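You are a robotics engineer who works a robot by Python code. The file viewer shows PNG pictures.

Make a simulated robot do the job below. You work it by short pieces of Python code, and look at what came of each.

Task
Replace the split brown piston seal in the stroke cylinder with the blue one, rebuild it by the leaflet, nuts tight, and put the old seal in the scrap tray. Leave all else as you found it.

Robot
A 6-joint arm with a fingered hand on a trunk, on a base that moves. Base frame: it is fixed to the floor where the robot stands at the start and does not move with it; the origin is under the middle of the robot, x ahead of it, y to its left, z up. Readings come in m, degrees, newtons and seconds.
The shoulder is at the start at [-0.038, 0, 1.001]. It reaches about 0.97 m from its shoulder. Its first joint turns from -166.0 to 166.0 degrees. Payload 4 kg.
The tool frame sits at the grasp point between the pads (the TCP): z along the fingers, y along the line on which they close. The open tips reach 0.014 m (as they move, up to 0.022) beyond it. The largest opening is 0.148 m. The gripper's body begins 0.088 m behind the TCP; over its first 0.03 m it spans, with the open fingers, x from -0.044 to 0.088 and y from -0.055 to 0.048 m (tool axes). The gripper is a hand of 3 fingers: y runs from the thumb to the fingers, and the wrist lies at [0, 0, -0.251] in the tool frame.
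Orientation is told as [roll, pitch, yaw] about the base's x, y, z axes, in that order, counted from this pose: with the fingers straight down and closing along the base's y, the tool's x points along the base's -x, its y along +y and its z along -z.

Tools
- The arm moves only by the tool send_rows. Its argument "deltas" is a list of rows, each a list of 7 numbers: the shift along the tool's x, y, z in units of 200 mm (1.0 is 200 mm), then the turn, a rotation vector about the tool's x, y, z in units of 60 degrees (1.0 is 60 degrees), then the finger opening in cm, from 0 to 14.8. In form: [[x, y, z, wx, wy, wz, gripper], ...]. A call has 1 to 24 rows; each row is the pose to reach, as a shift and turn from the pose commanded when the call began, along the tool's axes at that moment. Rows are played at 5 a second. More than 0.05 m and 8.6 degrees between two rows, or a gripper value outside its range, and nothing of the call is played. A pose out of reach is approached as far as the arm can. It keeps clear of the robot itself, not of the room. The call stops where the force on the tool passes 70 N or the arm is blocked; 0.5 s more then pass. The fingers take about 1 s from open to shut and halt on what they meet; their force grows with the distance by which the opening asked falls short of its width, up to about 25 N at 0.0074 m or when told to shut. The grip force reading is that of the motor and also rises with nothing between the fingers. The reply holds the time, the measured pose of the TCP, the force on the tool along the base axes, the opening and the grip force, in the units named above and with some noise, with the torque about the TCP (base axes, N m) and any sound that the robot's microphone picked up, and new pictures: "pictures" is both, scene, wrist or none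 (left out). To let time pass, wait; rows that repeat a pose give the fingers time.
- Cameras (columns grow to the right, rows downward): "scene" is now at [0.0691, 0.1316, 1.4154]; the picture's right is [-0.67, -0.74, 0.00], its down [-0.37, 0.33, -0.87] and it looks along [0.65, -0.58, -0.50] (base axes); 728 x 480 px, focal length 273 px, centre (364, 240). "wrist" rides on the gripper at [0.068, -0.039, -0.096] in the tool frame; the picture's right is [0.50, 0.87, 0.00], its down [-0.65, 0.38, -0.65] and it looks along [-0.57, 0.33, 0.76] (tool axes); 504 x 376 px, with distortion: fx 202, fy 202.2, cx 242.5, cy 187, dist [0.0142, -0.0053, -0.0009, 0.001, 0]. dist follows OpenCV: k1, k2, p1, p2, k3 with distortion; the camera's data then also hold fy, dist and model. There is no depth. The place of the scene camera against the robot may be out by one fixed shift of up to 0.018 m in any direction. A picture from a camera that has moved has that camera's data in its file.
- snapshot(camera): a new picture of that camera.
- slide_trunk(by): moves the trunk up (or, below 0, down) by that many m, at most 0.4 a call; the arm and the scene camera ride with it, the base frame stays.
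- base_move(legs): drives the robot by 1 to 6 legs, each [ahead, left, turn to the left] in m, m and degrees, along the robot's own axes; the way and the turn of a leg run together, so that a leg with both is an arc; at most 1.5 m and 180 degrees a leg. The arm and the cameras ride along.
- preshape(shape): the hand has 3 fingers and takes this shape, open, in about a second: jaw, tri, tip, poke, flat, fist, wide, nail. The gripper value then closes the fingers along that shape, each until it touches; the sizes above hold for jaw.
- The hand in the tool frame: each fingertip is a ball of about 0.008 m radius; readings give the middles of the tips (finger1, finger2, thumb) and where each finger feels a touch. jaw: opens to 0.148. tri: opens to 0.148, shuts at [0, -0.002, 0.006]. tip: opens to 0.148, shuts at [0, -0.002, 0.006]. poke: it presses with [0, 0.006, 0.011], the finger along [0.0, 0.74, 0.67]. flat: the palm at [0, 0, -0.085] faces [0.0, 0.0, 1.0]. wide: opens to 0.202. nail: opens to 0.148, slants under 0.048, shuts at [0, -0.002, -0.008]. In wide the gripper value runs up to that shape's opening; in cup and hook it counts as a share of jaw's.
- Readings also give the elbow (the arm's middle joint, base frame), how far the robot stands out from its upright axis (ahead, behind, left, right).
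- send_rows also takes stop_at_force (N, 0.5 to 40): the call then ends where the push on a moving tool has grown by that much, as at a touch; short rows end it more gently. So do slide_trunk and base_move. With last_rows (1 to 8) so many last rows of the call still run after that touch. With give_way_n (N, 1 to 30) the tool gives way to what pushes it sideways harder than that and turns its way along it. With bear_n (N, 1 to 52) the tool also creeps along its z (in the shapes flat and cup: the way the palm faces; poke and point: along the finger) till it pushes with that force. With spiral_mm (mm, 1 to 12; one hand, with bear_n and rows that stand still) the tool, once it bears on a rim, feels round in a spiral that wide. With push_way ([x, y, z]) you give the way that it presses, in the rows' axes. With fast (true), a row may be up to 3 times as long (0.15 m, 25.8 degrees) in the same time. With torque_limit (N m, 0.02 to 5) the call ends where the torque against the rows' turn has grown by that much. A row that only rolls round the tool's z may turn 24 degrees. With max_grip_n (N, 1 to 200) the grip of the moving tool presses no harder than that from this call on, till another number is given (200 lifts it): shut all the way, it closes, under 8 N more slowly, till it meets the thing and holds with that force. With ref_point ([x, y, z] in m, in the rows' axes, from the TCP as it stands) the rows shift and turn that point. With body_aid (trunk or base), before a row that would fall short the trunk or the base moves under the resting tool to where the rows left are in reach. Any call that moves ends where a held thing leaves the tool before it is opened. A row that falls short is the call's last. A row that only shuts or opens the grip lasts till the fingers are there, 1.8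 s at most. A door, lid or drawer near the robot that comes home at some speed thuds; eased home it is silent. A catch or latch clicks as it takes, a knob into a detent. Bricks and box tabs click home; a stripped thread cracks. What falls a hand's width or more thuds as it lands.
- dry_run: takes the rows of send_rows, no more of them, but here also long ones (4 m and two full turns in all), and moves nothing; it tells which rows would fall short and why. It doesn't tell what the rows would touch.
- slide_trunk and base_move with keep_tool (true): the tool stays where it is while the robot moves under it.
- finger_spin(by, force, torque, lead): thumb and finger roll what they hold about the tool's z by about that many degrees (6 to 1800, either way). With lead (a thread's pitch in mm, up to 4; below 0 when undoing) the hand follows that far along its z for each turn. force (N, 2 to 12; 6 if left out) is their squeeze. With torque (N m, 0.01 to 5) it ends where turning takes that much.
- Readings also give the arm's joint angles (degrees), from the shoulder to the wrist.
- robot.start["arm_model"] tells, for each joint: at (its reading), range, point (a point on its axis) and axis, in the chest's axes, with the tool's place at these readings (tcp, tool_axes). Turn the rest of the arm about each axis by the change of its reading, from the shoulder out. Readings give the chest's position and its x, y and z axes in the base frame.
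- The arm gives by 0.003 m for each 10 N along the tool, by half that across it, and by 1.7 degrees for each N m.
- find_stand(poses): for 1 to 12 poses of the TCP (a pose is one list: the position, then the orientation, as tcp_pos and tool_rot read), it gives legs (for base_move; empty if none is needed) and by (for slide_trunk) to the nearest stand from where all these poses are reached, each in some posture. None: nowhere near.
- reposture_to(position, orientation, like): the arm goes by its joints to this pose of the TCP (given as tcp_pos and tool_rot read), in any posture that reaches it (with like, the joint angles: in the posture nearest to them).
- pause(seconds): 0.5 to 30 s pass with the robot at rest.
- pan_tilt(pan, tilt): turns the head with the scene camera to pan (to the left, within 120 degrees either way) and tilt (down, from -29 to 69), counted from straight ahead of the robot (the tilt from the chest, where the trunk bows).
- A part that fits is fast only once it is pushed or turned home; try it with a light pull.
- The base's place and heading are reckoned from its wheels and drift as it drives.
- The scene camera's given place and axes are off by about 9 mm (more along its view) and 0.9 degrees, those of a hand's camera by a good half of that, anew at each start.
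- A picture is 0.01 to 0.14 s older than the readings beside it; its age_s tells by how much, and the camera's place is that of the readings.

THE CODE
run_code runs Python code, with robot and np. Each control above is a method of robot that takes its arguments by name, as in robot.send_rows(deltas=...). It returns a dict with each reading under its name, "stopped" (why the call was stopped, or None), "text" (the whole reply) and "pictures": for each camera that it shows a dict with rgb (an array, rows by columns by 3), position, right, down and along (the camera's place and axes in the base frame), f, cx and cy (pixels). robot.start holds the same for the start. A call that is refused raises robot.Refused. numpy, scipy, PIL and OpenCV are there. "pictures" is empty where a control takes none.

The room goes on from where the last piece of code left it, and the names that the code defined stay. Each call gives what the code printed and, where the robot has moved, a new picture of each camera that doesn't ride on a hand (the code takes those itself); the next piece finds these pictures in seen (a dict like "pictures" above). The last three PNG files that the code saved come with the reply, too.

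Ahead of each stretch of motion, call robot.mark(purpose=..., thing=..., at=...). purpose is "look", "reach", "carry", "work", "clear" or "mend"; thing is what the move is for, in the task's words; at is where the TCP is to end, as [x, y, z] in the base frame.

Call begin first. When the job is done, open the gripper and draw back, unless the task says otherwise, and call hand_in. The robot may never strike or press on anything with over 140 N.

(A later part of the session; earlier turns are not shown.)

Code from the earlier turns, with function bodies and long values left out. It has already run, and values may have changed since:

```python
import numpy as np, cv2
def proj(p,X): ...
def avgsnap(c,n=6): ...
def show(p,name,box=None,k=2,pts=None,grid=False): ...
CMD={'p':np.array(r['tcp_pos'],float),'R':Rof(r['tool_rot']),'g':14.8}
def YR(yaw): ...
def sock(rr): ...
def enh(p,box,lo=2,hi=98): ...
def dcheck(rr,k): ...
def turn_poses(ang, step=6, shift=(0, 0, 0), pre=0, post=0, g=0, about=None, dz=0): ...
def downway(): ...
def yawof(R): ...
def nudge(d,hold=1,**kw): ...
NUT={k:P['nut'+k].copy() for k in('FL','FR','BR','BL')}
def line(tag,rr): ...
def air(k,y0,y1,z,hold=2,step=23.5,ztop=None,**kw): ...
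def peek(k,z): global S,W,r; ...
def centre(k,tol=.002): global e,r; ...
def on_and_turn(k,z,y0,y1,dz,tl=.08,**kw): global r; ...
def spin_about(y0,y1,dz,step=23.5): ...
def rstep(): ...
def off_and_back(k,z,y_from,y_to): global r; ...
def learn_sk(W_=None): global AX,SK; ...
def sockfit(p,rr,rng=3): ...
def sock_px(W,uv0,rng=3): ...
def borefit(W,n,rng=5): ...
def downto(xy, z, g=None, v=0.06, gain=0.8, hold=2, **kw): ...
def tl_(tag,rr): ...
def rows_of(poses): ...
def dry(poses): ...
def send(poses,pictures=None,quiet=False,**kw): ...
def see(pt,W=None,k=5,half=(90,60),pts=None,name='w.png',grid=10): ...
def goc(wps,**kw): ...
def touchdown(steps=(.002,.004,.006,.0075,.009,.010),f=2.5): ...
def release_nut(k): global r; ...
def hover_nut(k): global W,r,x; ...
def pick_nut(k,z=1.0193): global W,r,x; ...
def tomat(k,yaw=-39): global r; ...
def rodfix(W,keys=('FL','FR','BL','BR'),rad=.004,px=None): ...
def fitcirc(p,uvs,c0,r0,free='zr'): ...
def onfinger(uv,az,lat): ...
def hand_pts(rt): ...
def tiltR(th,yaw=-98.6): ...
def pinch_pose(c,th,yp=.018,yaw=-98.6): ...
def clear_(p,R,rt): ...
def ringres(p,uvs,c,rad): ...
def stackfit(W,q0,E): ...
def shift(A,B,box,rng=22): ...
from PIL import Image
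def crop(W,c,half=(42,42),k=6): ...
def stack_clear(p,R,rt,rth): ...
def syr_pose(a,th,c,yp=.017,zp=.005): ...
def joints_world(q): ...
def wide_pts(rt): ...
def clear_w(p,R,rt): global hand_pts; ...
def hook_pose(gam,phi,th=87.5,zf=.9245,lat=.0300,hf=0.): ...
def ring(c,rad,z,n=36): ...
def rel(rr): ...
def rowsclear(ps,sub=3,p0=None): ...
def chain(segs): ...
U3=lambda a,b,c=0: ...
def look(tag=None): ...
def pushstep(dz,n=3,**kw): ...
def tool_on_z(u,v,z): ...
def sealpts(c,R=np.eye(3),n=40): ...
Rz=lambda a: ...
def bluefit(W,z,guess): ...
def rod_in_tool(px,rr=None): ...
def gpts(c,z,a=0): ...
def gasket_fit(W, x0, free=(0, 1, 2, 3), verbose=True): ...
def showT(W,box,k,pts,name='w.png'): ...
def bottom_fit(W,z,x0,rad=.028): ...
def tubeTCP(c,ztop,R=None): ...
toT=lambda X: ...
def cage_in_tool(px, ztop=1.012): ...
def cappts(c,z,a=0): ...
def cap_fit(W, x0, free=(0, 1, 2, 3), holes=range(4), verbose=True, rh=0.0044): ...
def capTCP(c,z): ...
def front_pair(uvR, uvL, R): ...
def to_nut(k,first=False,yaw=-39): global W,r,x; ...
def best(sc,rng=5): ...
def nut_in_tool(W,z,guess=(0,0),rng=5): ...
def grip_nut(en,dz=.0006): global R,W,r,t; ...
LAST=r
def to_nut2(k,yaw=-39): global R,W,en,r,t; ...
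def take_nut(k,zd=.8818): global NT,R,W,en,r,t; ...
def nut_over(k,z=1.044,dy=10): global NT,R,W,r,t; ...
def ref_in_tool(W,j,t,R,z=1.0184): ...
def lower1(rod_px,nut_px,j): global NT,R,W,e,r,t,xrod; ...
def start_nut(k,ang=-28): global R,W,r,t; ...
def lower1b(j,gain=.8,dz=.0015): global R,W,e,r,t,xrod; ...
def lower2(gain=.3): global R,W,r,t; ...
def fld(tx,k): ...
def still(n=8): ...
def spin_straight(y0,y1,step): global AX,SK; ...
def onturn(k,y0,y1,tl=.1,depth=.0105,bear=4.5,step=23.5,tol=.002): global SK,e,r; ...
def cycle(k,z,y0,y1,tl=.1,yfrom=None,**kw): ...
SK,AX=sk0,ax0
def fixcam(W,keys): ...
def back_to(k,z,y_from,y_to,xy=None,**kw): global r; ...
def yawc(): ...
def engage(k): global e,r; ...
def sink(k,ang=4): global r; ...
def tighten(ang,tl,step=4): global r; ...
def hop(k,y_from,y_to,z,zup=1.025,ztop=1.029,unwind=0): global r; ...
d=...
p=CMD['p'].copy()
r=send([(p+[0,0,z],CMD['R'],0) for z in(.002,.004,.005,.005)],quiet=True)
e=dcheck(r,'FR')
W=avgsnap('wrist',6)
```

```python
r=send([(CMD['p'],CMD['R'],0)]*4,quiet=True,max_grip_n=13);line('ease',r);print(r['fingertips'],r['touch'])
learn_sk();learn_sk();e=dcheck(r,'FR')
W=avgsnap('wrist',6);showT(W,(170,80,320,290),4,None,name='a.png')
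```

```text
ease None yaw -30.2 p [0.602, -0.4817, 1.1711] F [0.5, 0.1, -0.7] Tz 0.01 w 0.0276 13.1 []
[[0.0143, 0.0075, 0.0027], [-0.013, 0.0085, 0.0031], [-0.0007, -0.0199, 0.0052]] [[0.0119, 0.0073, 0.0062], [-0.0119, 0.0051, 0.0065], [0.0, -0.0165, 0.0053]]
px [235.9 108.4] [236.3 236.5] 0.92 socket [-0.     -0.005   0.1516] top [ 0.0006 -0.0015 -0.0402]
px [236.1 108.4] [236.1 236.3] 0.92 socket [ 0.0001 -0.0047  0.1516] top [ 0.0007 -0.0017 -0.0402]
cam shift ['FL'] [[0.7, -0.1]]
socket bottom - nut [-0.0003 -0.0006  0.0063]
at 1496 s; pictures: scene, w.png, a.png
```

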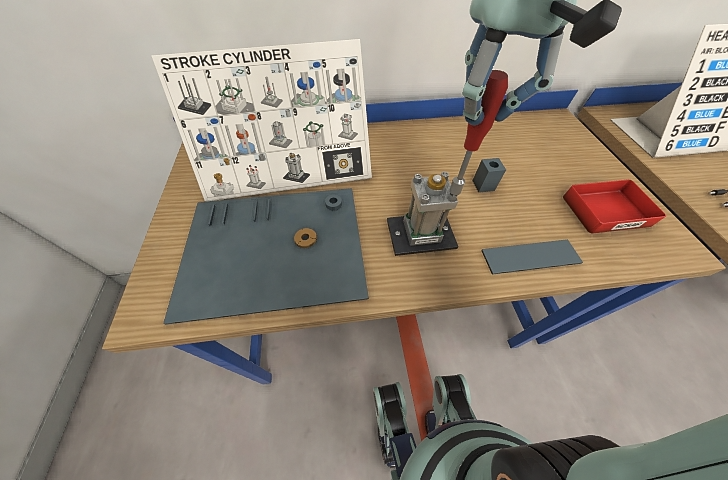

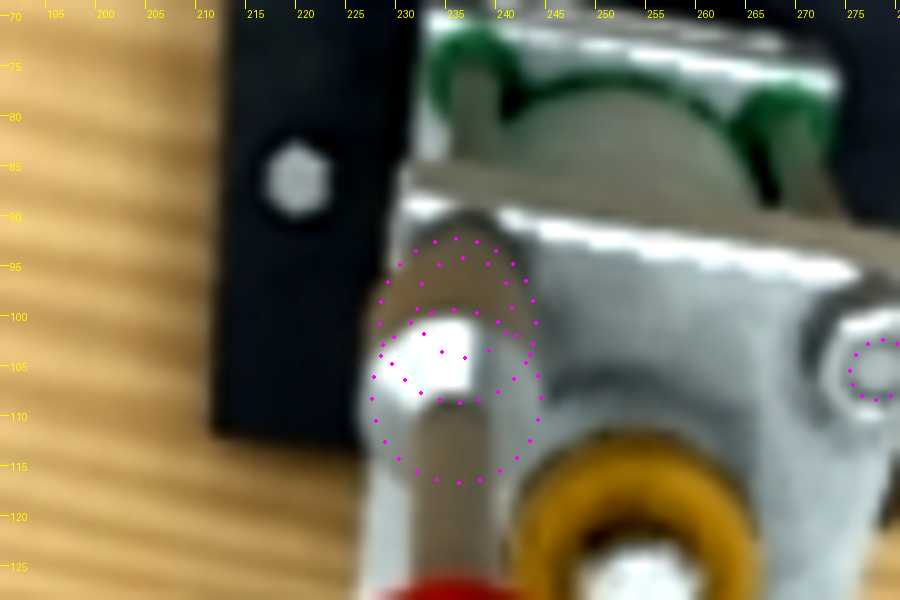

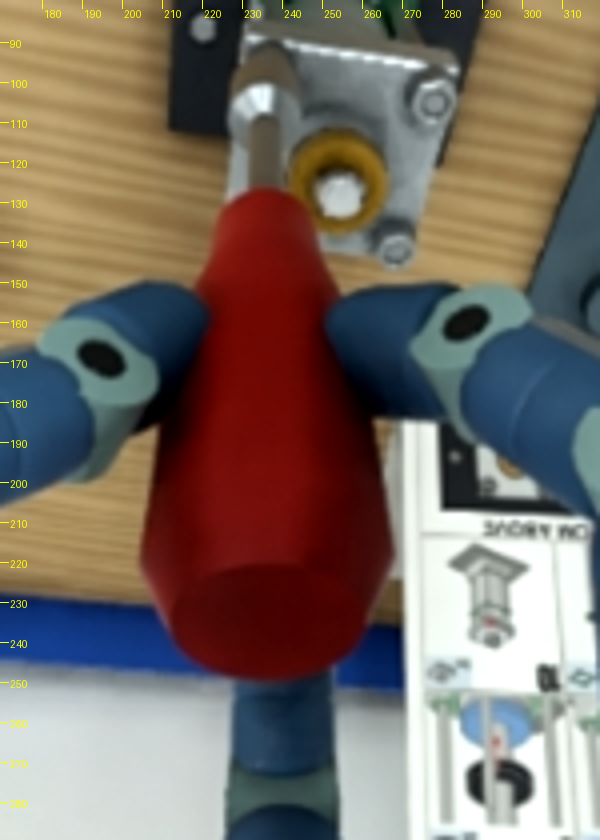

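```python
robot.mark(purpose='work',thing='front right nut: tighten with the driver',at=[NUT['FR'][0],NUT['FR'][1],1.153])
d=engage('FR')
if -.008<d<-.002 and r['stopped']: d=sink('FR')
print(r['fingertips'],r['touch'])
```

```text
lower stopped in row 5: the force on the tool changed by as much as was asked; the commanded pose now lies on the row's line, as far along as the tool got yaw -30.2 p [0.6015, -0.4807, 1.1637] F [-0.5, 0.5, 0.5] Tz 0.0 w 0.029 13.2 []
[-0.0009  0.0011 -0.0011]
px [235.9 108. ] [235.5 236.9] 0.94 socket [ 0.0005 -0.0052  0.1516] top [ 0.0002 -0.0017 -0.0402]
cam shift ['FL'] [[1.2, 0.5]]
socket bottom - nut [ 0.0006 -0.0003 -0.0011]
find stopped in row 15: the torque grew by the amount asked; the commanded pose is now the measured one yaw -84.0 p [0.6038, -0.486, 1.1597] F [-0.1, -0.1, 0.4] Tz 0.1 w 0.0279 12.5 []
depth -0.005138859207616919
sink None yaw -79.8 p [0.6038, -0.4853, 1.1588] F [0.1, 0.1, 1.4] Tz 0.02 w 0.0292 13.2 []
depth -0.006047250428992124
[[0.014, 0.0076, 0.003], [-0.0144, 0.0075, 0.0033], [-0.0002, -0.0205, 0.0038]] [[0.0103, 0.0055, 0.0058], [-0.0133, 0.0041, 0.0059], [-0.0001, -0.0178, 0.0043]]
at 1503 s; pictures: scene, w.png, a.png
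```

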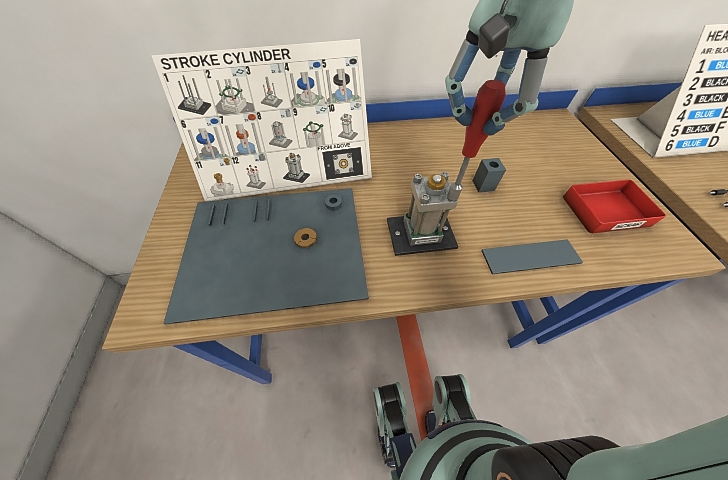

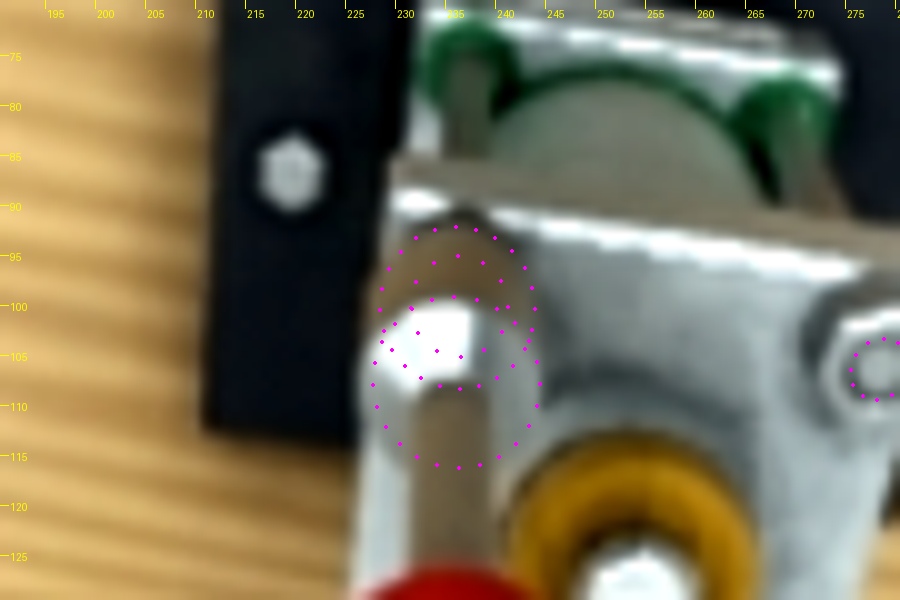

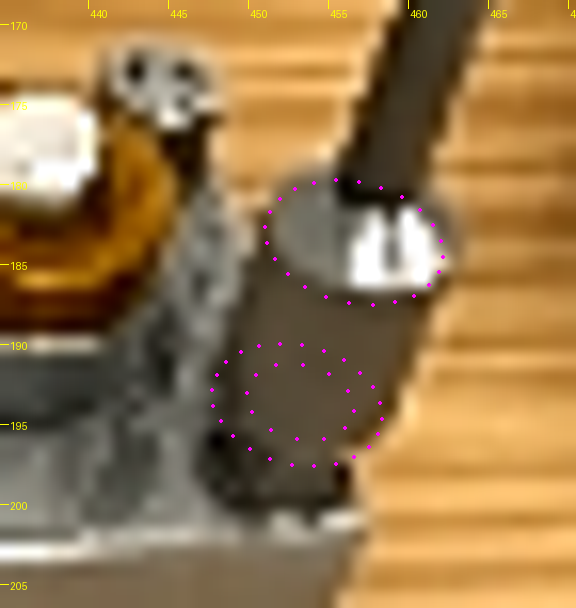

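```python
def sink2(k,ang=2):
    global r,SK,AX
    c=CMD['p']+CMD['R']@SK;n=AX/AX[2];SKv=np.r_[(SK-n*(SK[2]-.004))[:2],SK[2]];y0=yawc();ps=[]
    for s in (.35,.7,1,1,1,1,1):
        R_=YR(y0+ang*s);ps.append((c-R_@(SK+(SKv-SK)*s),R_,0))
    r=send(ps,quiet=True,bear_n=5,push_way=downway(),torque_limit=.2);SK=SKv;AX=np.array([0,0,.1675]);line('sink',r);d=sock(r)[2]-NUT[k][2];print('depth',d);return d
d=sink2('FR');print(r['fingertips'],r['touch'])
```

```text
sink None yaw -77.9 p [0.6013, -0.4845, 1.1533] F [1.3, 0.8, 4.3] Tz 0.01 w 0.0293 13.1 []
depth -0.011546764378301377
[[0.0128, 0.0069, 0.0031], [-0.0146, 0.0075, 0.0032], [-0.0002, -0.0205, 0.0038]] [[0.0118, 0.005, 0.006], [-0.0121, 0.0063, 0.0059], [0.0001, -0.0189, 0.0033]]
at 1505 s; pictures: scene
```

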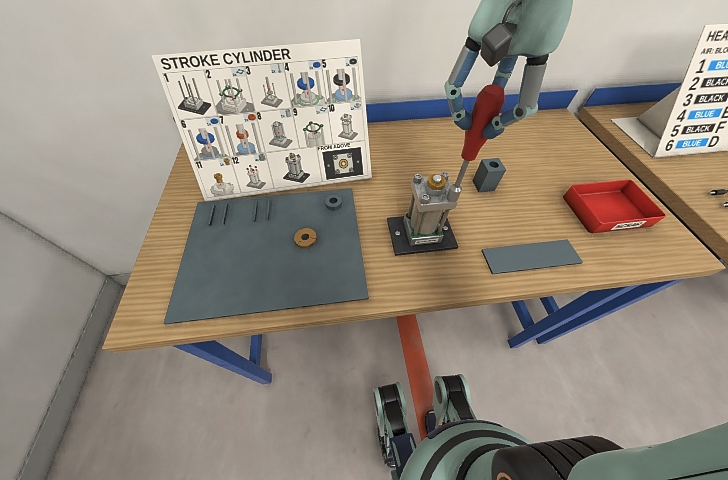

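```python
def tighten(ang,tl,step=4,pre=0,**kw):
    global r
    y0=LAST['tool_rot'][2]
    r=send(turn_poses(-ang,step=step,pre=pre),quiet=True,bear_n=3,push_way=downway(),torque_limit=tl,**kw);line('tighten',r)
    print('turned',round((y0-r['tool_rot'][2])%360,1),'T',r['wrist_torque'],'tips',r['fingertips'],'touch',r.get('touch'))
tighten(69,.29,step=3,pre=1,max_grip_n=23)
```

```text
tighten stopped in row 16: the torque grew by the amount asked; the commanded pose is now the measured one yaw -117.0 p [0.601, -0.4872, 1.1524] F [0.7, -0.1, -0.5] Tz 0.24 w 0.0294 23.1 []
turned 39.1 T [-0.11, -0.08, 0.24] tips [[0.0136, 0.0073, 0.0028], [-0.0141, 0.0081, 0.004], [-0.0004, -0.0186, 0.0048]] touch [[0.0108, 0.008, 0.0094], [-0.0139, 0.0028, 0.0087], [0.0004, -0.0186, 0.0044]]
at 1510 s; pictures: scene
```

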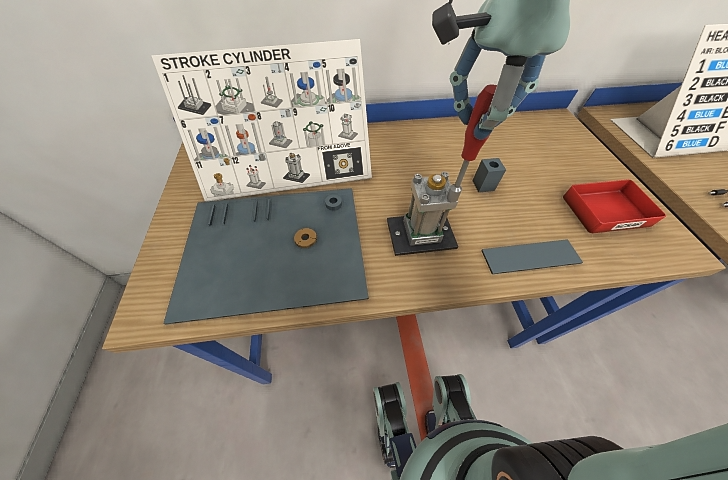

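```python
tighten(14,.10,step=1.4)
```

```text
tighten stopped in row 3: the torque grew by the amount asked; the commanded pose is now the measured one yaw -118.5 p [0.601, -0.4873, 1.1525] F [-0.6, 0.1, -0.4] Tz 0.25 w 0.0286 23.0 []
turned 1.5 T [-0.08, -0.13, 0.25] tips [[0.0136, 0.0073, 0.0028], [-0.0141, 0.0081, 0.004], [-0.0004, -0.0186, 0.0048]] touch [[0.0094, 0.008, 0.0085], [-0.0141, 0.0041, 0.0076], [-0.0007, -0.0165, 0.0036]]
at 1511 s; pictures: scene
```

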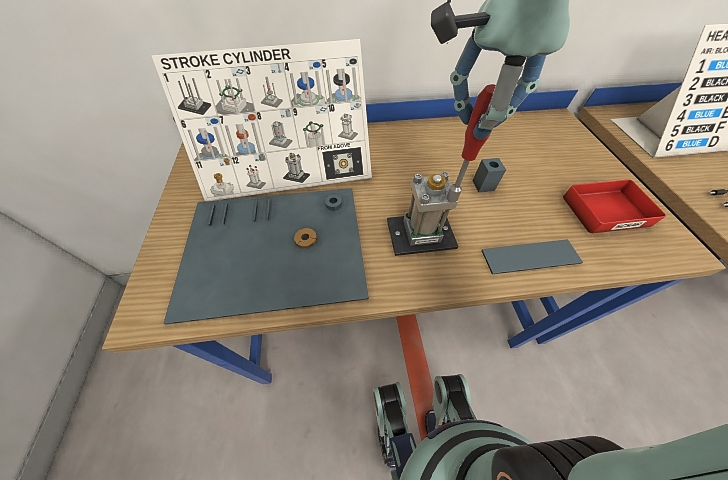

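```python
r=send(turn_poses(8,step=3),quiet=True,max_grip_n=13);line('unwind',r);print(r['fingertips'],r['touch'])
hop('BL',yawc(),14,1.0185,zup=1.03,ztop=1.041)
learn_sk();learn_sk();e=dcheck(r,'BL');print(r['fingertips'],r['touch'])
```

```text
unwind None yaw -111.6 p [0.6014, -0.4871, 1.1528] F [0.3, -0.1, -0.4] Tz 0.02 w 0.0283 13.2 []
[[0.0119, 0.0085, 0.0036], [-0.0164, 0.0065, 0.0048], [-0.0004, -0.0186, 0.0048]] [[0.0114, 0.0052, 0.0066], [-0.0127, 0.0075, 0.0065], [0.0005, -0.0171, 0.0043]]
hop None yaw 13.2 p [0.6576, -0.4397, 1.1713] F [1.2, -0.2, -0.6] Tz 0.0 w 0.0284 12.7 []
px [235.  107.6] [236.3 237.2] 0.82 socket [ 0.0004 -0.0065  0.1516] top [ 0.0001 -0.0012 -0.0402]
px [235.  107.6] [236.4 237.4] 0.82 socket [ 0.0004 -0.0065  0.1516] top [ 0.     -0.0012 -0.0402]
cam shift ['FL', 'FR', 'BR'] [[-0.1, -0.1], [-0.2, -0.1], [-0.2, -0.1]]
socket bottom - nut [ 0.0022 -0.0034  0.0065]
[[0.0137, 0.0066, 0.0031], [-0.0142, 0.0074, 0.0045], [-0.0004, -0.0186, 0.0048]] [[0.0108, 0.007, 0.0051], [-0.0131, 0.006, 0.0048], [-0.0005, -0.0167, 0.0038]]
at 1516 s; pictures: scene, w.png, a.png
```

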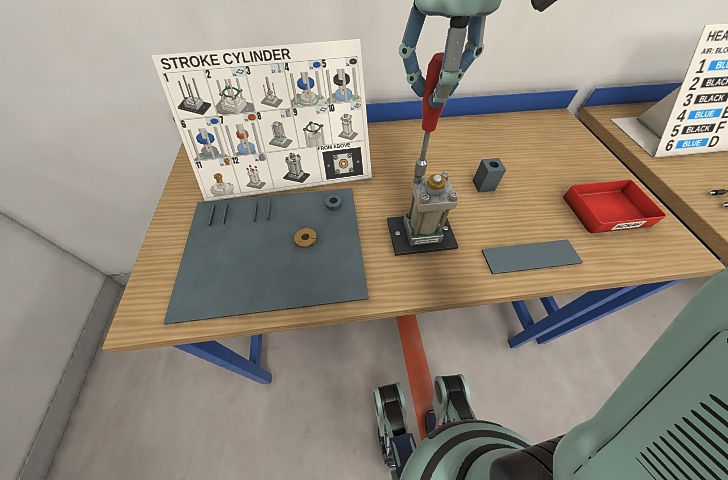

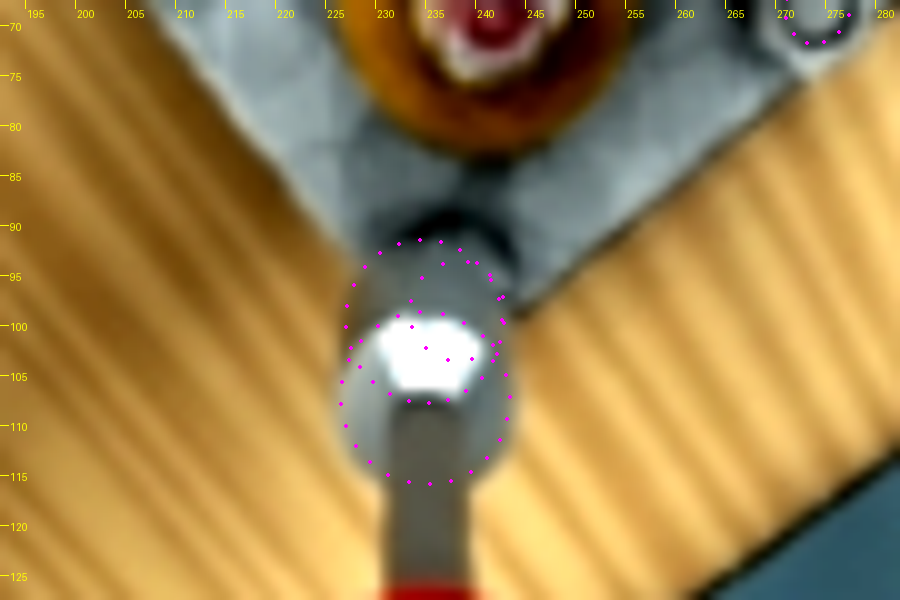

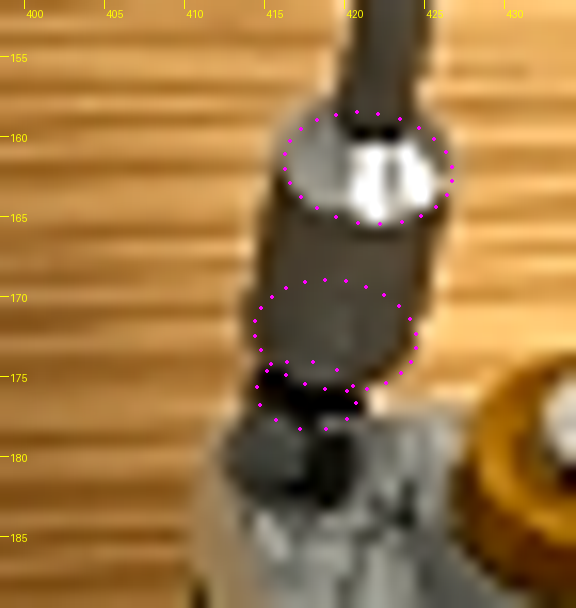

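```python
robot.mark(purpose='work',thing='back left nut: tighten with the driver',at=[NUT['BL'][0],NUT['BL'][1],1.153])
centre('BL',.002);d=engage('BL')
if d<-.002: d=sink2('BL',5 if r['stopped'] else 0)
print(r['fingertips'],r['touch'])
```

```text
cam shift ['FL', 'FR', 'BR'] [[-0.1, -0.1], [-0.2, -0.1], [-0.2, -0.1]]
socket bottom - nut [ 0.0022 -0.0034  0.0065]
cam shift ['FL', 'FR', 'BR'] [[0.8, 0.0], [1.0, 0.0], [0.8, 0.1]]
socket bottom - nut [-0.0003 -0.0008  0.0065]
lower stopped in row 6: the force on the tool changed by as much as was asked; the commanded pose now lies on the row's line, as far along as the tool got yaw 13.5 p [0.6547, -0.4358, 1.1661] F [0.5, 0.9, -0.3] Tz -0.03 w 0.0263 13.0 []
[-0.0022  0.001   0.0013]
px [235.8 107.6] [238.5 236.3] 0.87 socket [ 0.0007 -0.0057  0.1516] top [ 0.0013 -0.0007 -0.0402]
cam shift ['FL', 'FR', 'BR'] [[0.2, -0.2], [0.3, 0.2], [0.4, 0.1]]
socket bottom - nut [-0.0009  0.0002  0.0013]
find stopped in row 9: the torque grew by the amount asked; the commanded pose is now the measured one yaw -17.3 p [0.6597, -0.4363, 1.1605] F [0.0, -0.5, 0.5] Tz 0.06 w 0.0265 13.4 []
depth -0.004311053279006272
sink None yaw -12.4 p [0.6577, -0.4399, 1.1536] F [0.2, 0.5, 3.1] Tz -0.02 w 0.0266 12.9 []
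depth -0.01121514640920096
[[0.014, 0.0069, 0.0041], [-0.0142, 0.0085, 0.0041], [0.0005, -0.0176, 0.0031]] [[0.0115, 0.0072, 0.007], [-0.0118, 0.006, 0.0068], [0.0008, -0.0161, 0.0043]]
at 1522 s; pictures: scene, w.png, a.png
```

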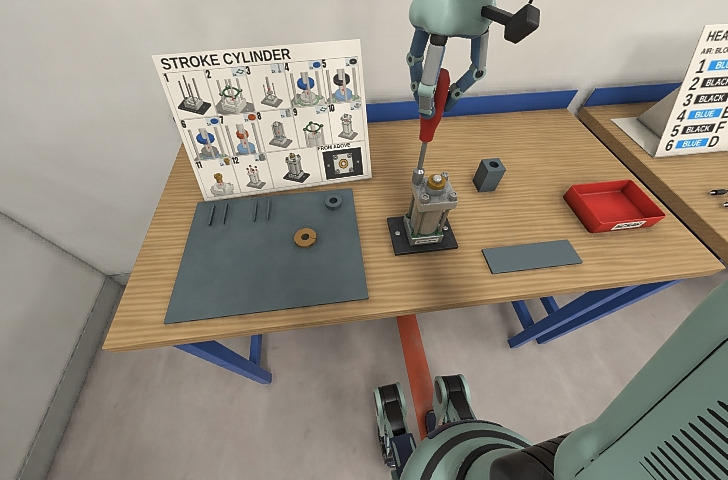

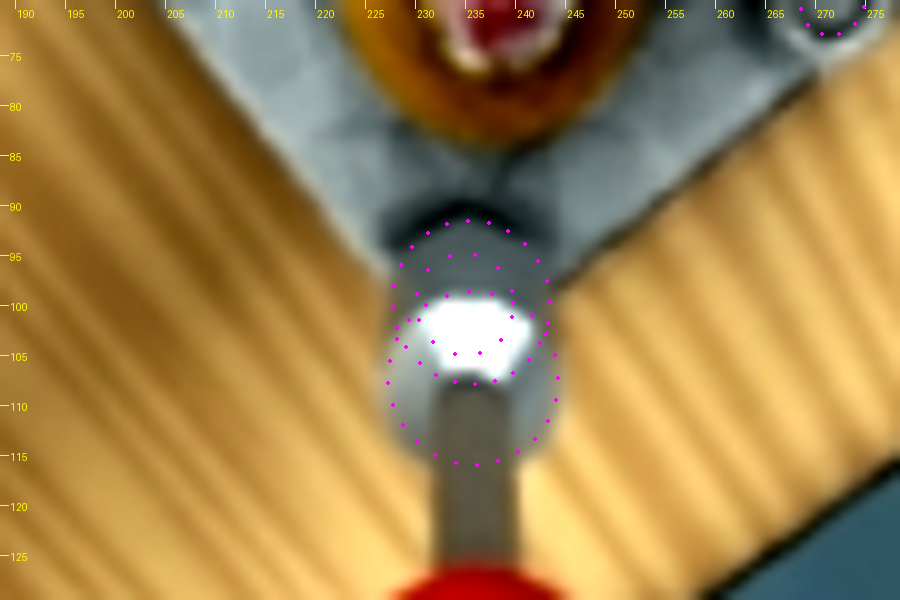

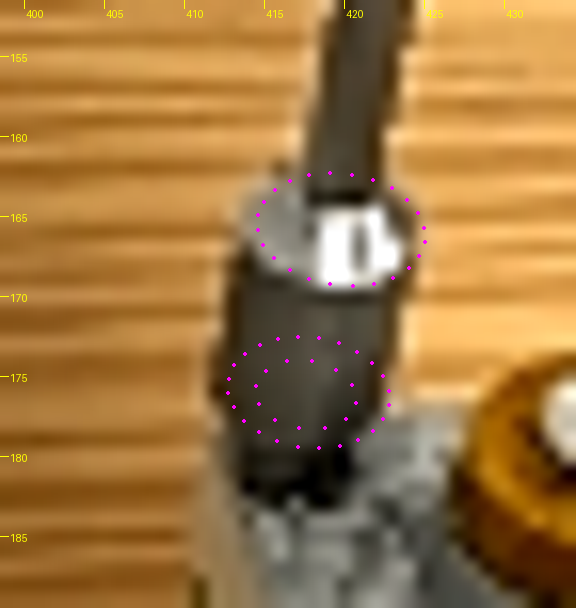

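```python
tighten(69,.32,step=3,pre=1,max_grip_n=23)
```

```text
tighten None yaw -80.4 p [0.659, -0.4414, 1.155] F [1.4, 0.1, 2.4] Tz 0.26 w 0.0265 22.9 []
turned 68.0 T [0.2, -0.19, 0.26] tips [[0.017, 0.0063, 0.0041], [-0.0127, 0.01, 0.0039], [0.0005, -0.0176, 0.0031]] touch [[0.0125, 0.0075, 0.0107], [-0.0117, 0.0064, 0.0108], [-0.001, -0.0155, 0.0035]]
at 1528 s; pictures: scene
```

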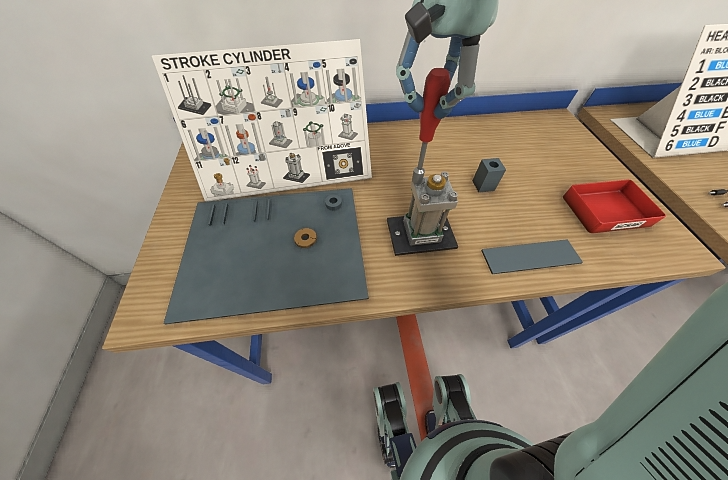

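```python
tighten(28,.08,step=2)
```

```text
tighten None yaw -108.6 p [0.659, -0.4434, 1.1561] F [0.1, -0.8, -0.2] Tz 0.32 w 0.0266 22.8 []
turned 28.2 T [0.19, -0.27, 0.32] tips [[0.021, 0.003, 0.004], [-0.0085, 0.0123, 0.0036], [-0.0003, -0.017, 0.0041]] touch [[0.017, 0.0052, 0.0123], [-0.0076, 0.0077, 0.011], [-0.0002, -0.0161, 0.0044]]
at 1532 s; pictures: scene
```

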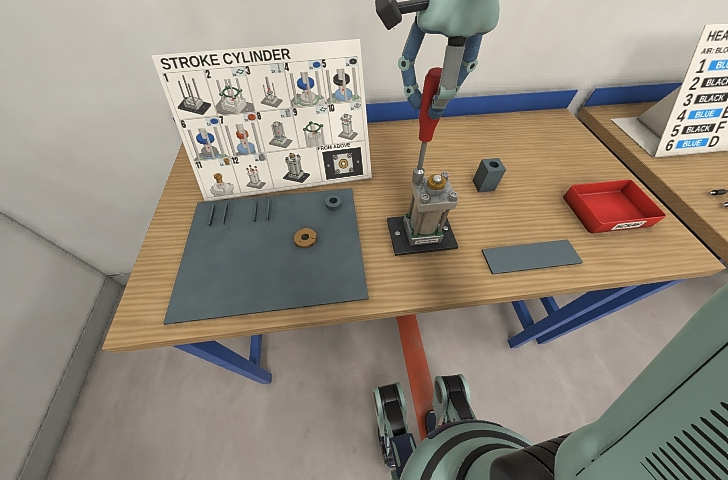

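```python
r=send(turn_poses(12,step=3,post=1),quiet=True,max_grip_n=13,torque_limit=.42);line('unwind',r);print(r['wrist_torque'],r['fingertips'],r['touch'])
W=avgsnap('wrist',6);showT(W,(170,80,320,290),4,None,name='a.png')
```

```text
unwind None yaw -97.2 p [0.6584, -0.4412, 1.1545] F [0.6, -0.2, 2.5] Tz 0.1 w 0.0262 12.6 []
[-0.03, -0.09, 0.1] [[0.0182, 0.0062, 0.0057], [-0.0109, 0.0104, 0.004], [-0.0003, -0.018, 0.0038]] [[0.015, 0.007, 0.0094], [-0.0104, 0.0054, 0.0105], [-0.0002, -0.016, 0.0037]]
at 1534 s; pictures: scene, a.png
```

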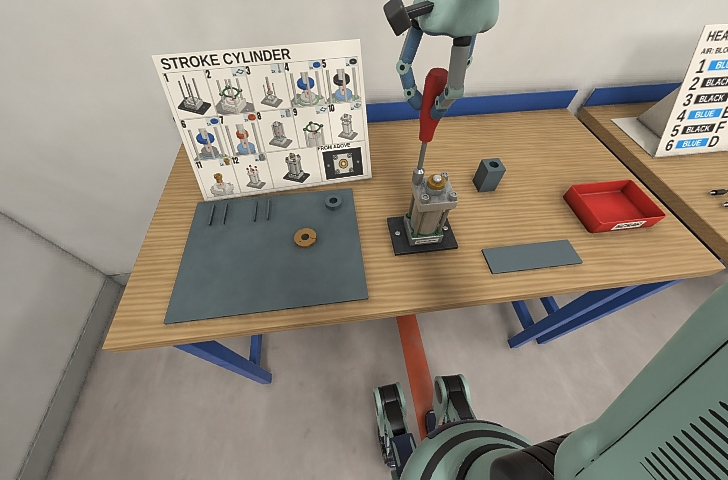

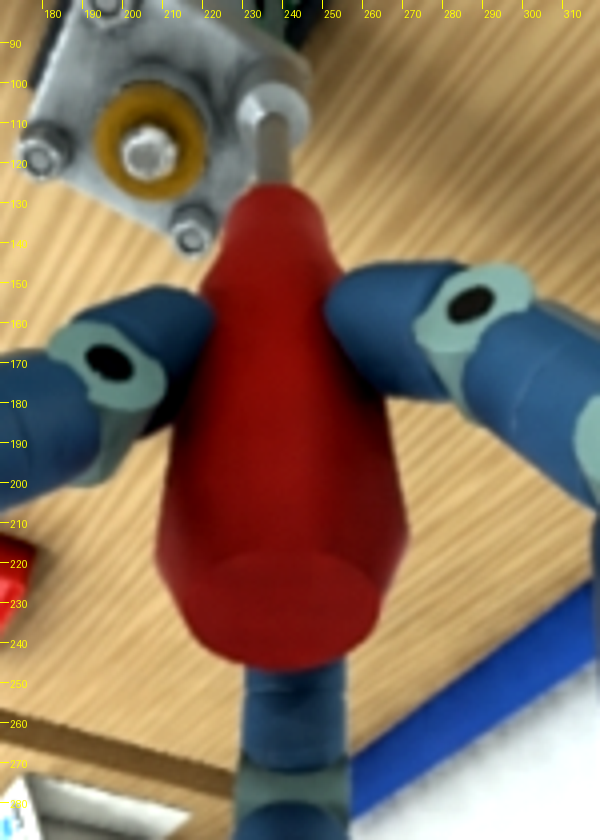

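```python
r=send(turn_poses(5,step=2.5,post=2),quiet=True,max_grip_n=4);line('unwind',r);print(r['wrist_torque'],r['fingertips'],r['touch'])
r=send([(CMD['p'],CMD['R'],0)]*3,quiet=True,max_grip_n=14);line('firm',r);print(r['wrist_torque'],r['fingertips'],r['touch'])
W=avgsnap('wrist',6);showT(W,(170,80,320,290),4,None,name='a.png');learn_sk(W);learn_sk(W)
```

```text
unwind None yaw -92.2 p [0.6584, -0.4412, 1.1546] F [1.1, -0.2, 0.4] Tz -0.01 w 0.0267 4.0 []
[0.01, -0.03, -0.01] [[0.0182, 0.0062, 0.0057], [-0.0125, 0.0114, 0.0032], [-0.0002, -0.0195, 0.0057]] [[0.0155, 0.0046, 0.0055], [-0.0092, 0.0096, 0.0036], [0.0002, -0.0157, 0.0049]]
firm None yaw -92.3 p [0.6586, -0.4413, 1.1545] F [-0.1, -0.8, 0.8] Tz -0.05 w 0.026 13.6 []
[0.02, -0.06, -0.05] [[0.018, 0.0057, 0.0048], [-0.0106, 0.0113, 0.0043], [-0.0001, -0.0179, 0.0035]] [[0.0144, 0.0063, 0.0088], [-0.0097, 0.0069, 0.0096], [0.0003, -0.0156, 0.0046]]
px [238.2 108.5] [239.9 233. ] 0.86 socket [ 0.0008 -0.0025  0.1516] top [ 0.0039 -0.0014 -0.0402]
px [238.2 108.5] [240.1 232.6] 0.86 socket [ 0.0007 -0.0025  0.1516] top [ 0.0042 -0.0015 -0.0402]
at 1536 s; pictures: scene, a.png
```

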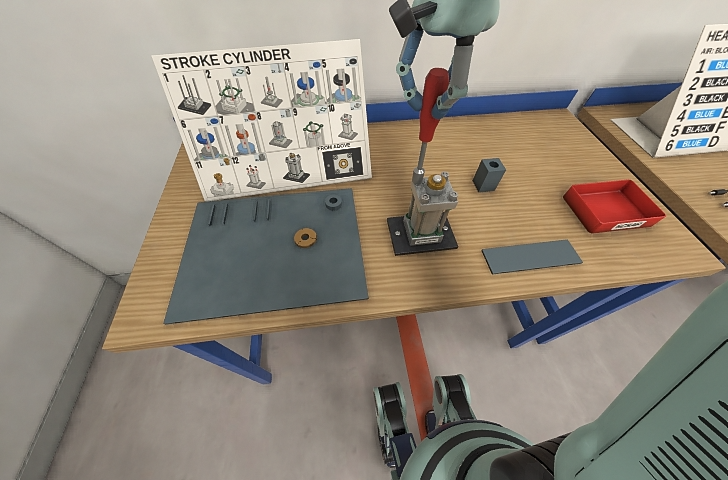

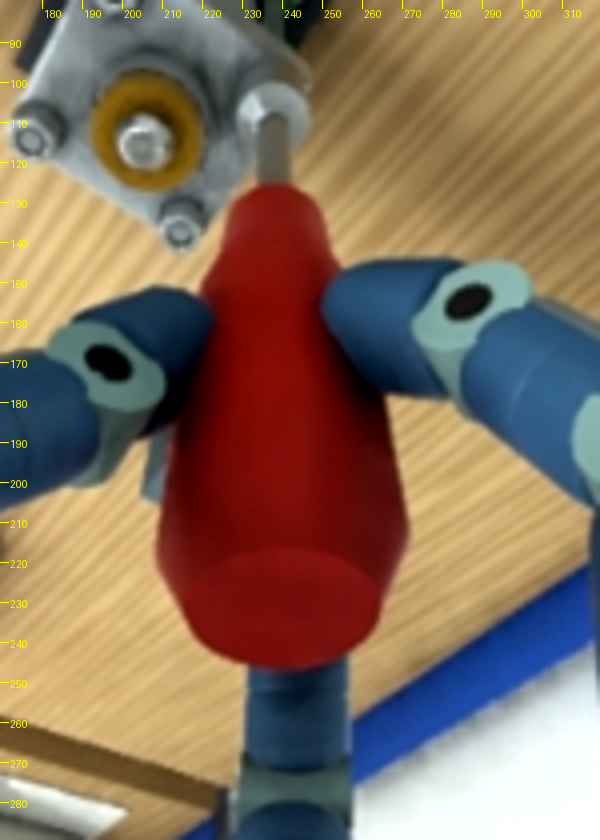

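```python
r=send([(CMD['p']+[0,0,.001],CMD['R'],0)],quiet=True,max_grip_n=9)
hop('BR',yawc()-1,-20,1.0190,zup=1.022,ztop=1.024)
learn_sk();learn_sk();e=dcheck(r,'BR');print(r['fingertips'],r['touch'])
```

```text
hop None yaw -20.1 p [0.6513, -0.4902, 1.168] F [0.2, -0.5, -1.1] Tz 0.0 w 0.0269 9.0 []
px [235.4 106.3] [240.6 232.5] 0.82 socket [ 0.0013 -0.0069  0.1516] top [ 0.0045 -0.0013 -0.0402]
px [235.2 106.3] [240.6 232.4] 0.82 socket [ 0.0012 -0.0071  0.1516] top [ 0.0045 -0.0013 -0.0402]
cam shift ['FL', 'FR', 'BL'] [[-0.5, -0.1], [-0.6, 0.1], [-0.4, 0.1]]
socket bottom - nut [-0.0014 -0.0044  0.0032]
[[0.0182, 0.0034, 0.0039], [-0.0104, 0.0105, 0.0035], [0.0, -0.019, 0.0032]] [[0.0156, 0.0038, 0.0056], [-0.01, 0.0086, 0.0067], [0.0006, -0.0162, 0.0041]]
at 1540 s; pictures: scene, w.png, a.png
```

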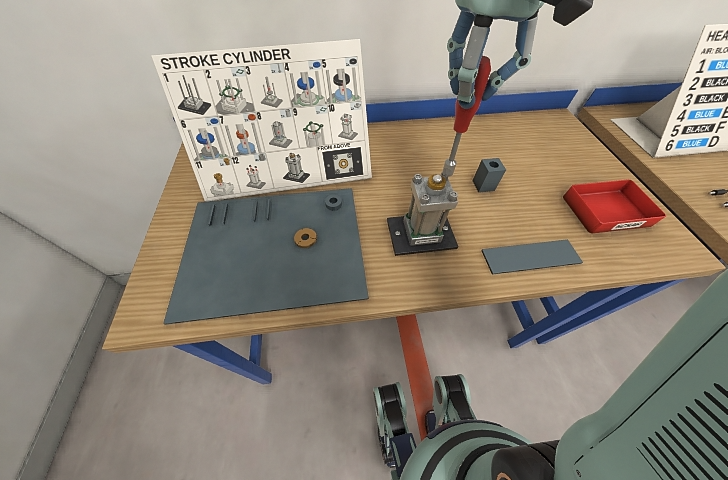

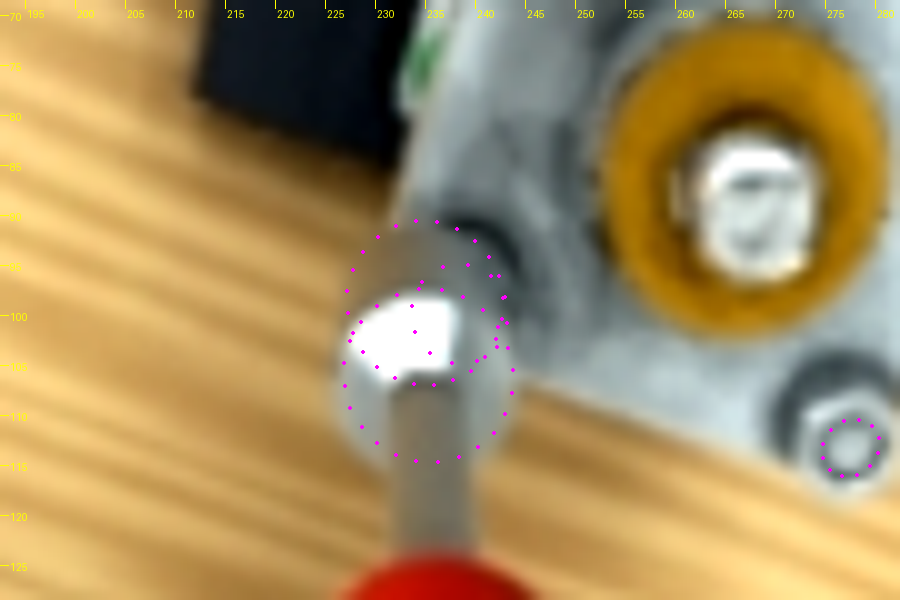

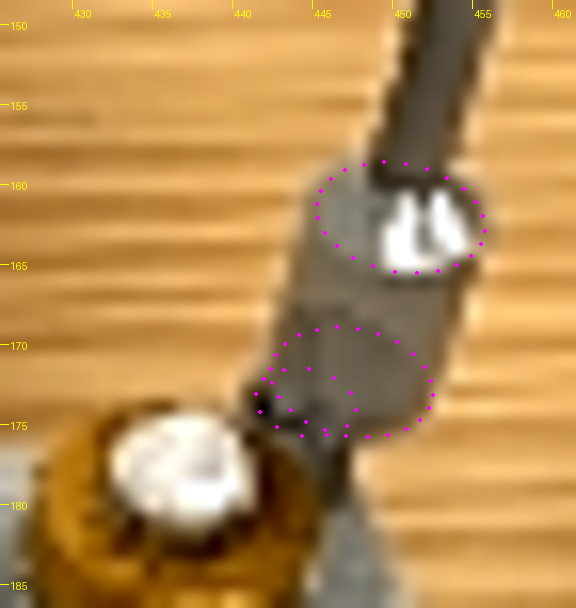

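```python
robot.mark(purpose='work',thing='back right nut: check that it is still tight',at=[NUT['BR'][0],NUT['BR'][1],1.154])
SK[2]=.1526;learn_sk()
centre('BR',.002);d=engage('BR')
if d<-.002: d=sink2('BR',4 if r['stopped'] else 0)
print(r['fingertips'],r['touch'])
```

```text
px [235.2 106.4] [240.6 232.5] 0.82 socket [ 0.0009 -0.007   0.1526] top [ 0.0033 -0.0006 -0.0392]
cam shift ['FL', 'FR', 'BL'] [[-0.5, -0.1], [-0.6, 0.1], [-0.4, 0.0]]
socket bottom - nut [-0.0011 -0.0045  0.0022]
cam shift ['FL', 'FR', 'BL'] [[0.7, 0.2], [0.6, 0.2], [0.4, 0.1]]
socket bottom - nut [ 0.0007 -0.0004  0.0019]
lower stopped in row 5: the force on the tool changed by as much as was asked; the commanded pose now lies on the row's line, as far along as the tool got yaw -19.7 p [0.6529, -0.487, 1.1658] F [0.2, -0.2, 0.8] Tz 0.01 w 0.0252 8.7 []
[-0.0009  0.0002  0.    ]
px [237.8 106.4] [238.6 234.2] 0.79 socket [ 0.0028 -0.0041  0.1526] top [ 0.0016 -0.0009 -0.0392]
cam shift ['FL', 'FR', 'BL'] [[0.8, -0.4], [0.5, -0.6], [0.5, -0.1]]
socket bottom - nut [-0.0002  0.0026  0.    ]
find stopped in row 14: the torque grew by the amount asked; the commanded pose is now the measured one yaw -69.0 p [0.6532, -0.4931, 1.1628] F [-0.8, -0.1, -0.3] Tz 0.09 w 0.0244 9.4 []
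depth -0.00299438249514572
sink None yaw -64.9 p [0.6507, -0.4912, 1.1613] F [0.1, 0.1, 2.2] Tz 0.09 w 0.0254 9.3 []
depth -0.00447442205689752
[[0.018, 0.0043, 0.0056], [-0.0116, 0.0118, 0.0036], [0.0002, -0.0181, 0.0052]] [[0.0153, 0.0053, 0.0074], [-0.0105, 0.0073, 0.0092], [0.0019, -0.0155, 0.0052]]
at 1547 s; pictures: scene, w.png, a.png
```

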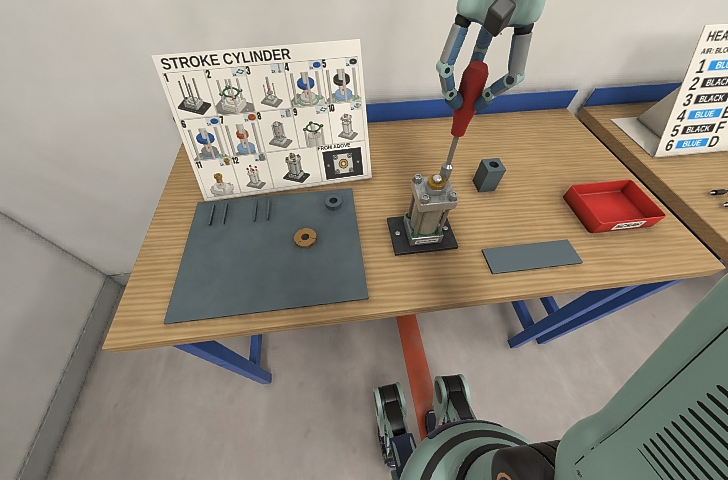

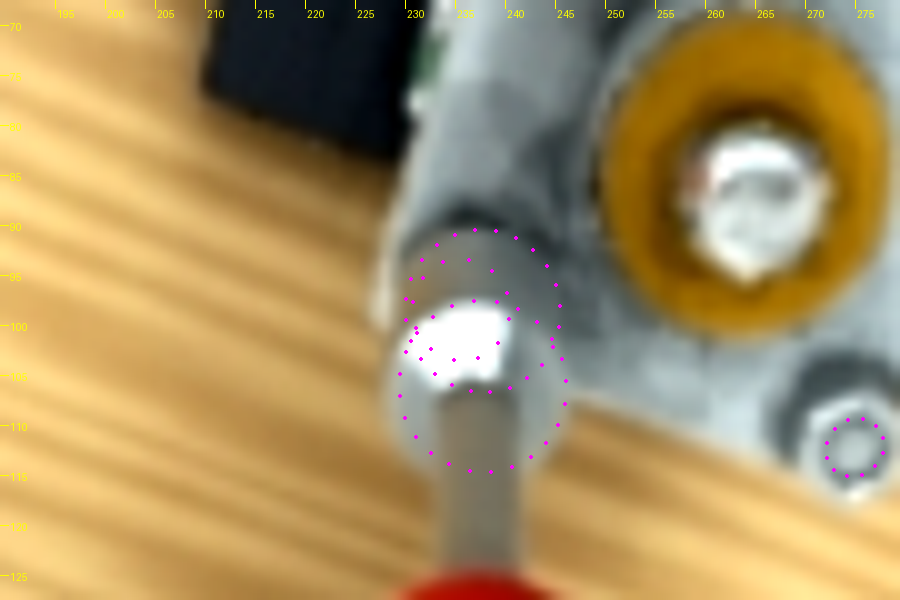

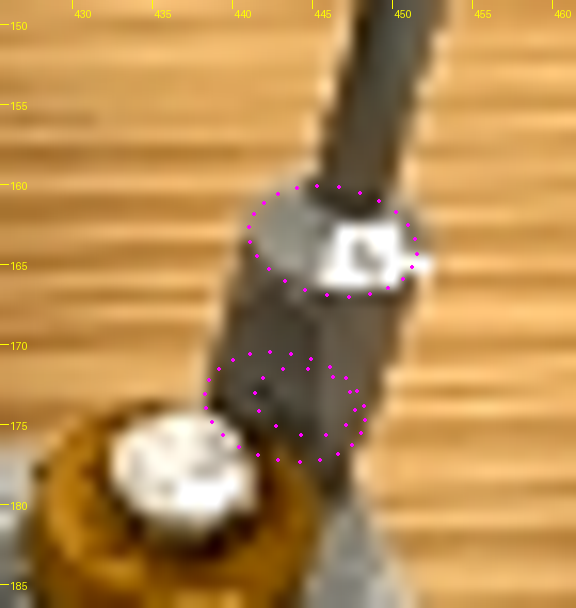

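```python
d=sink2('BR',5);print(r['wrist_torque'],r['fingertips'],r['touch'])
```

```text
sink None yaw -60.3 p [0.6521, -0.4916, 1.1581] F [0.8, -0.4, 0.5] Tz 0.06 w 0.025 9.4 []
depth -0.007681018944084128
[0.02, -0.03, 0.06] [[0.0167, 0.0054, 0.0046], [-0.0117, 0.0106, 0.0042], [0.0002, -0.0181, 0.0052]] [[0.0139, 0.005, 0.007], [-0.0108, 0.0082, 0.0078], [0.0, -0.0162, 0.0055]]
at 1549 s; pictures: scene
```

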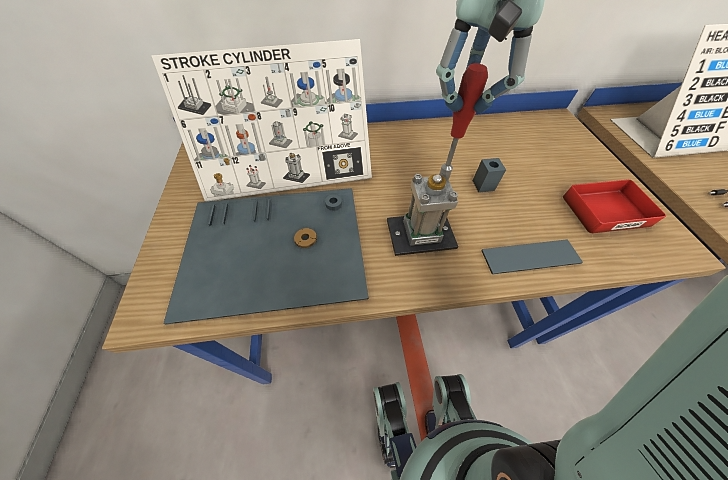

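```python
tighten(33,.2,step=2.2,pre=2,max_grip_n=22)
```

```text
tighten stopped in row 9: the torque grew by the amount asked; the commanded pose is now the measured one yaw -72.3 p [0.6508, -0.4925, 1.1568] F [0.3, 0.3, 0.1] Tz 0.16 w 0.0249 22.5 []
turned 12.0 T [0.19, -0.12, 0.16] tips [[0.0196, 0.0026, 0.0054], [-0.008, 0.0132, 0.0027], [-0.0006, -0.0183, 0.0042]] touch [[0.0165, 0.0046, 0.0113], [-0.0079, 0.0086, 0.0127], [0.0012, -0.0148, 0.0037]]
at 1551 s; pictures: scene
```

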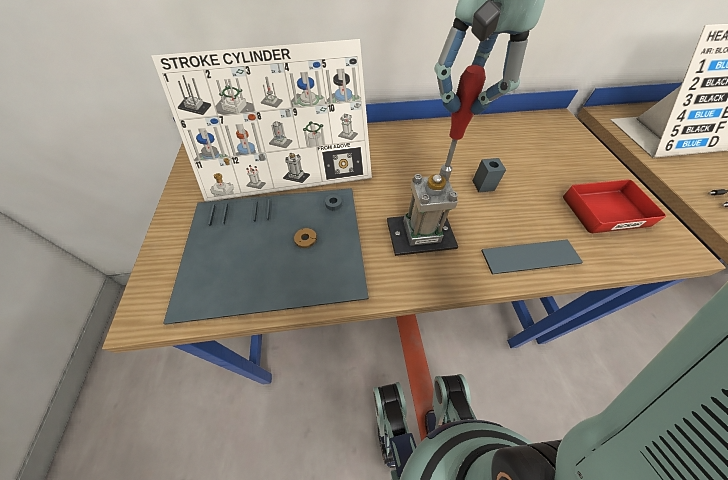

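```python
W=avgsnap('wrist',30);Wc=fixcam(W,['FL','FR','BL'])
def hexpts(c,az,rf=.0065,n=5):
    P=[]
    for i in range(6):
        a=np.radians(az+60*i);nrm=np.array([np.cos(a),np.sin(a),0]);tn=np.array([-np.sin(a),np.cos(a),0])
        P+=[c+nrm*rf+tn*s*rf*.577 for s in np.linspace(-1,1,n)[:-1]]
    return P
from scipy.ndimage import map_coordinates as mc
def topview(Wc,c,half=.013,n=260):
    g=np.linspace(-half,half,n);X,Y=np.meshgrid(g,g);P=np.c_[c[0]-Y.ravel(),c[1]-X.ravel(),np.full(X.size,c[2])];uv=proj(Wc,P)
    return np.stack([mc(Wc['rgb'][...,i].astype(float),[uv[:,1],uv[:,0]],order=3).reshape(n,n) for i in range(3)],-1)
ims=[topview(Wc,NUT[k]) for k in('FL','FR','BL')]
ims=[np.clip((i-i.min())/(i.max()-i.min())*255,0,255) for i in ims]
Image.fromarray(np.hstack(ims).astype(np.uint8)).resize((1170,390)).save('a.png')
bx=(170,40,330,170);show(enh(W,bx),'w.png',bx,6,grid=10)
```

```text
cam shift ['FL', 'FR', 'BL'] [[0.2, -1.6], [0.1, -1.4], [0.3, -1.2]]
at 1551 s; pictures: a.png, w.png
```

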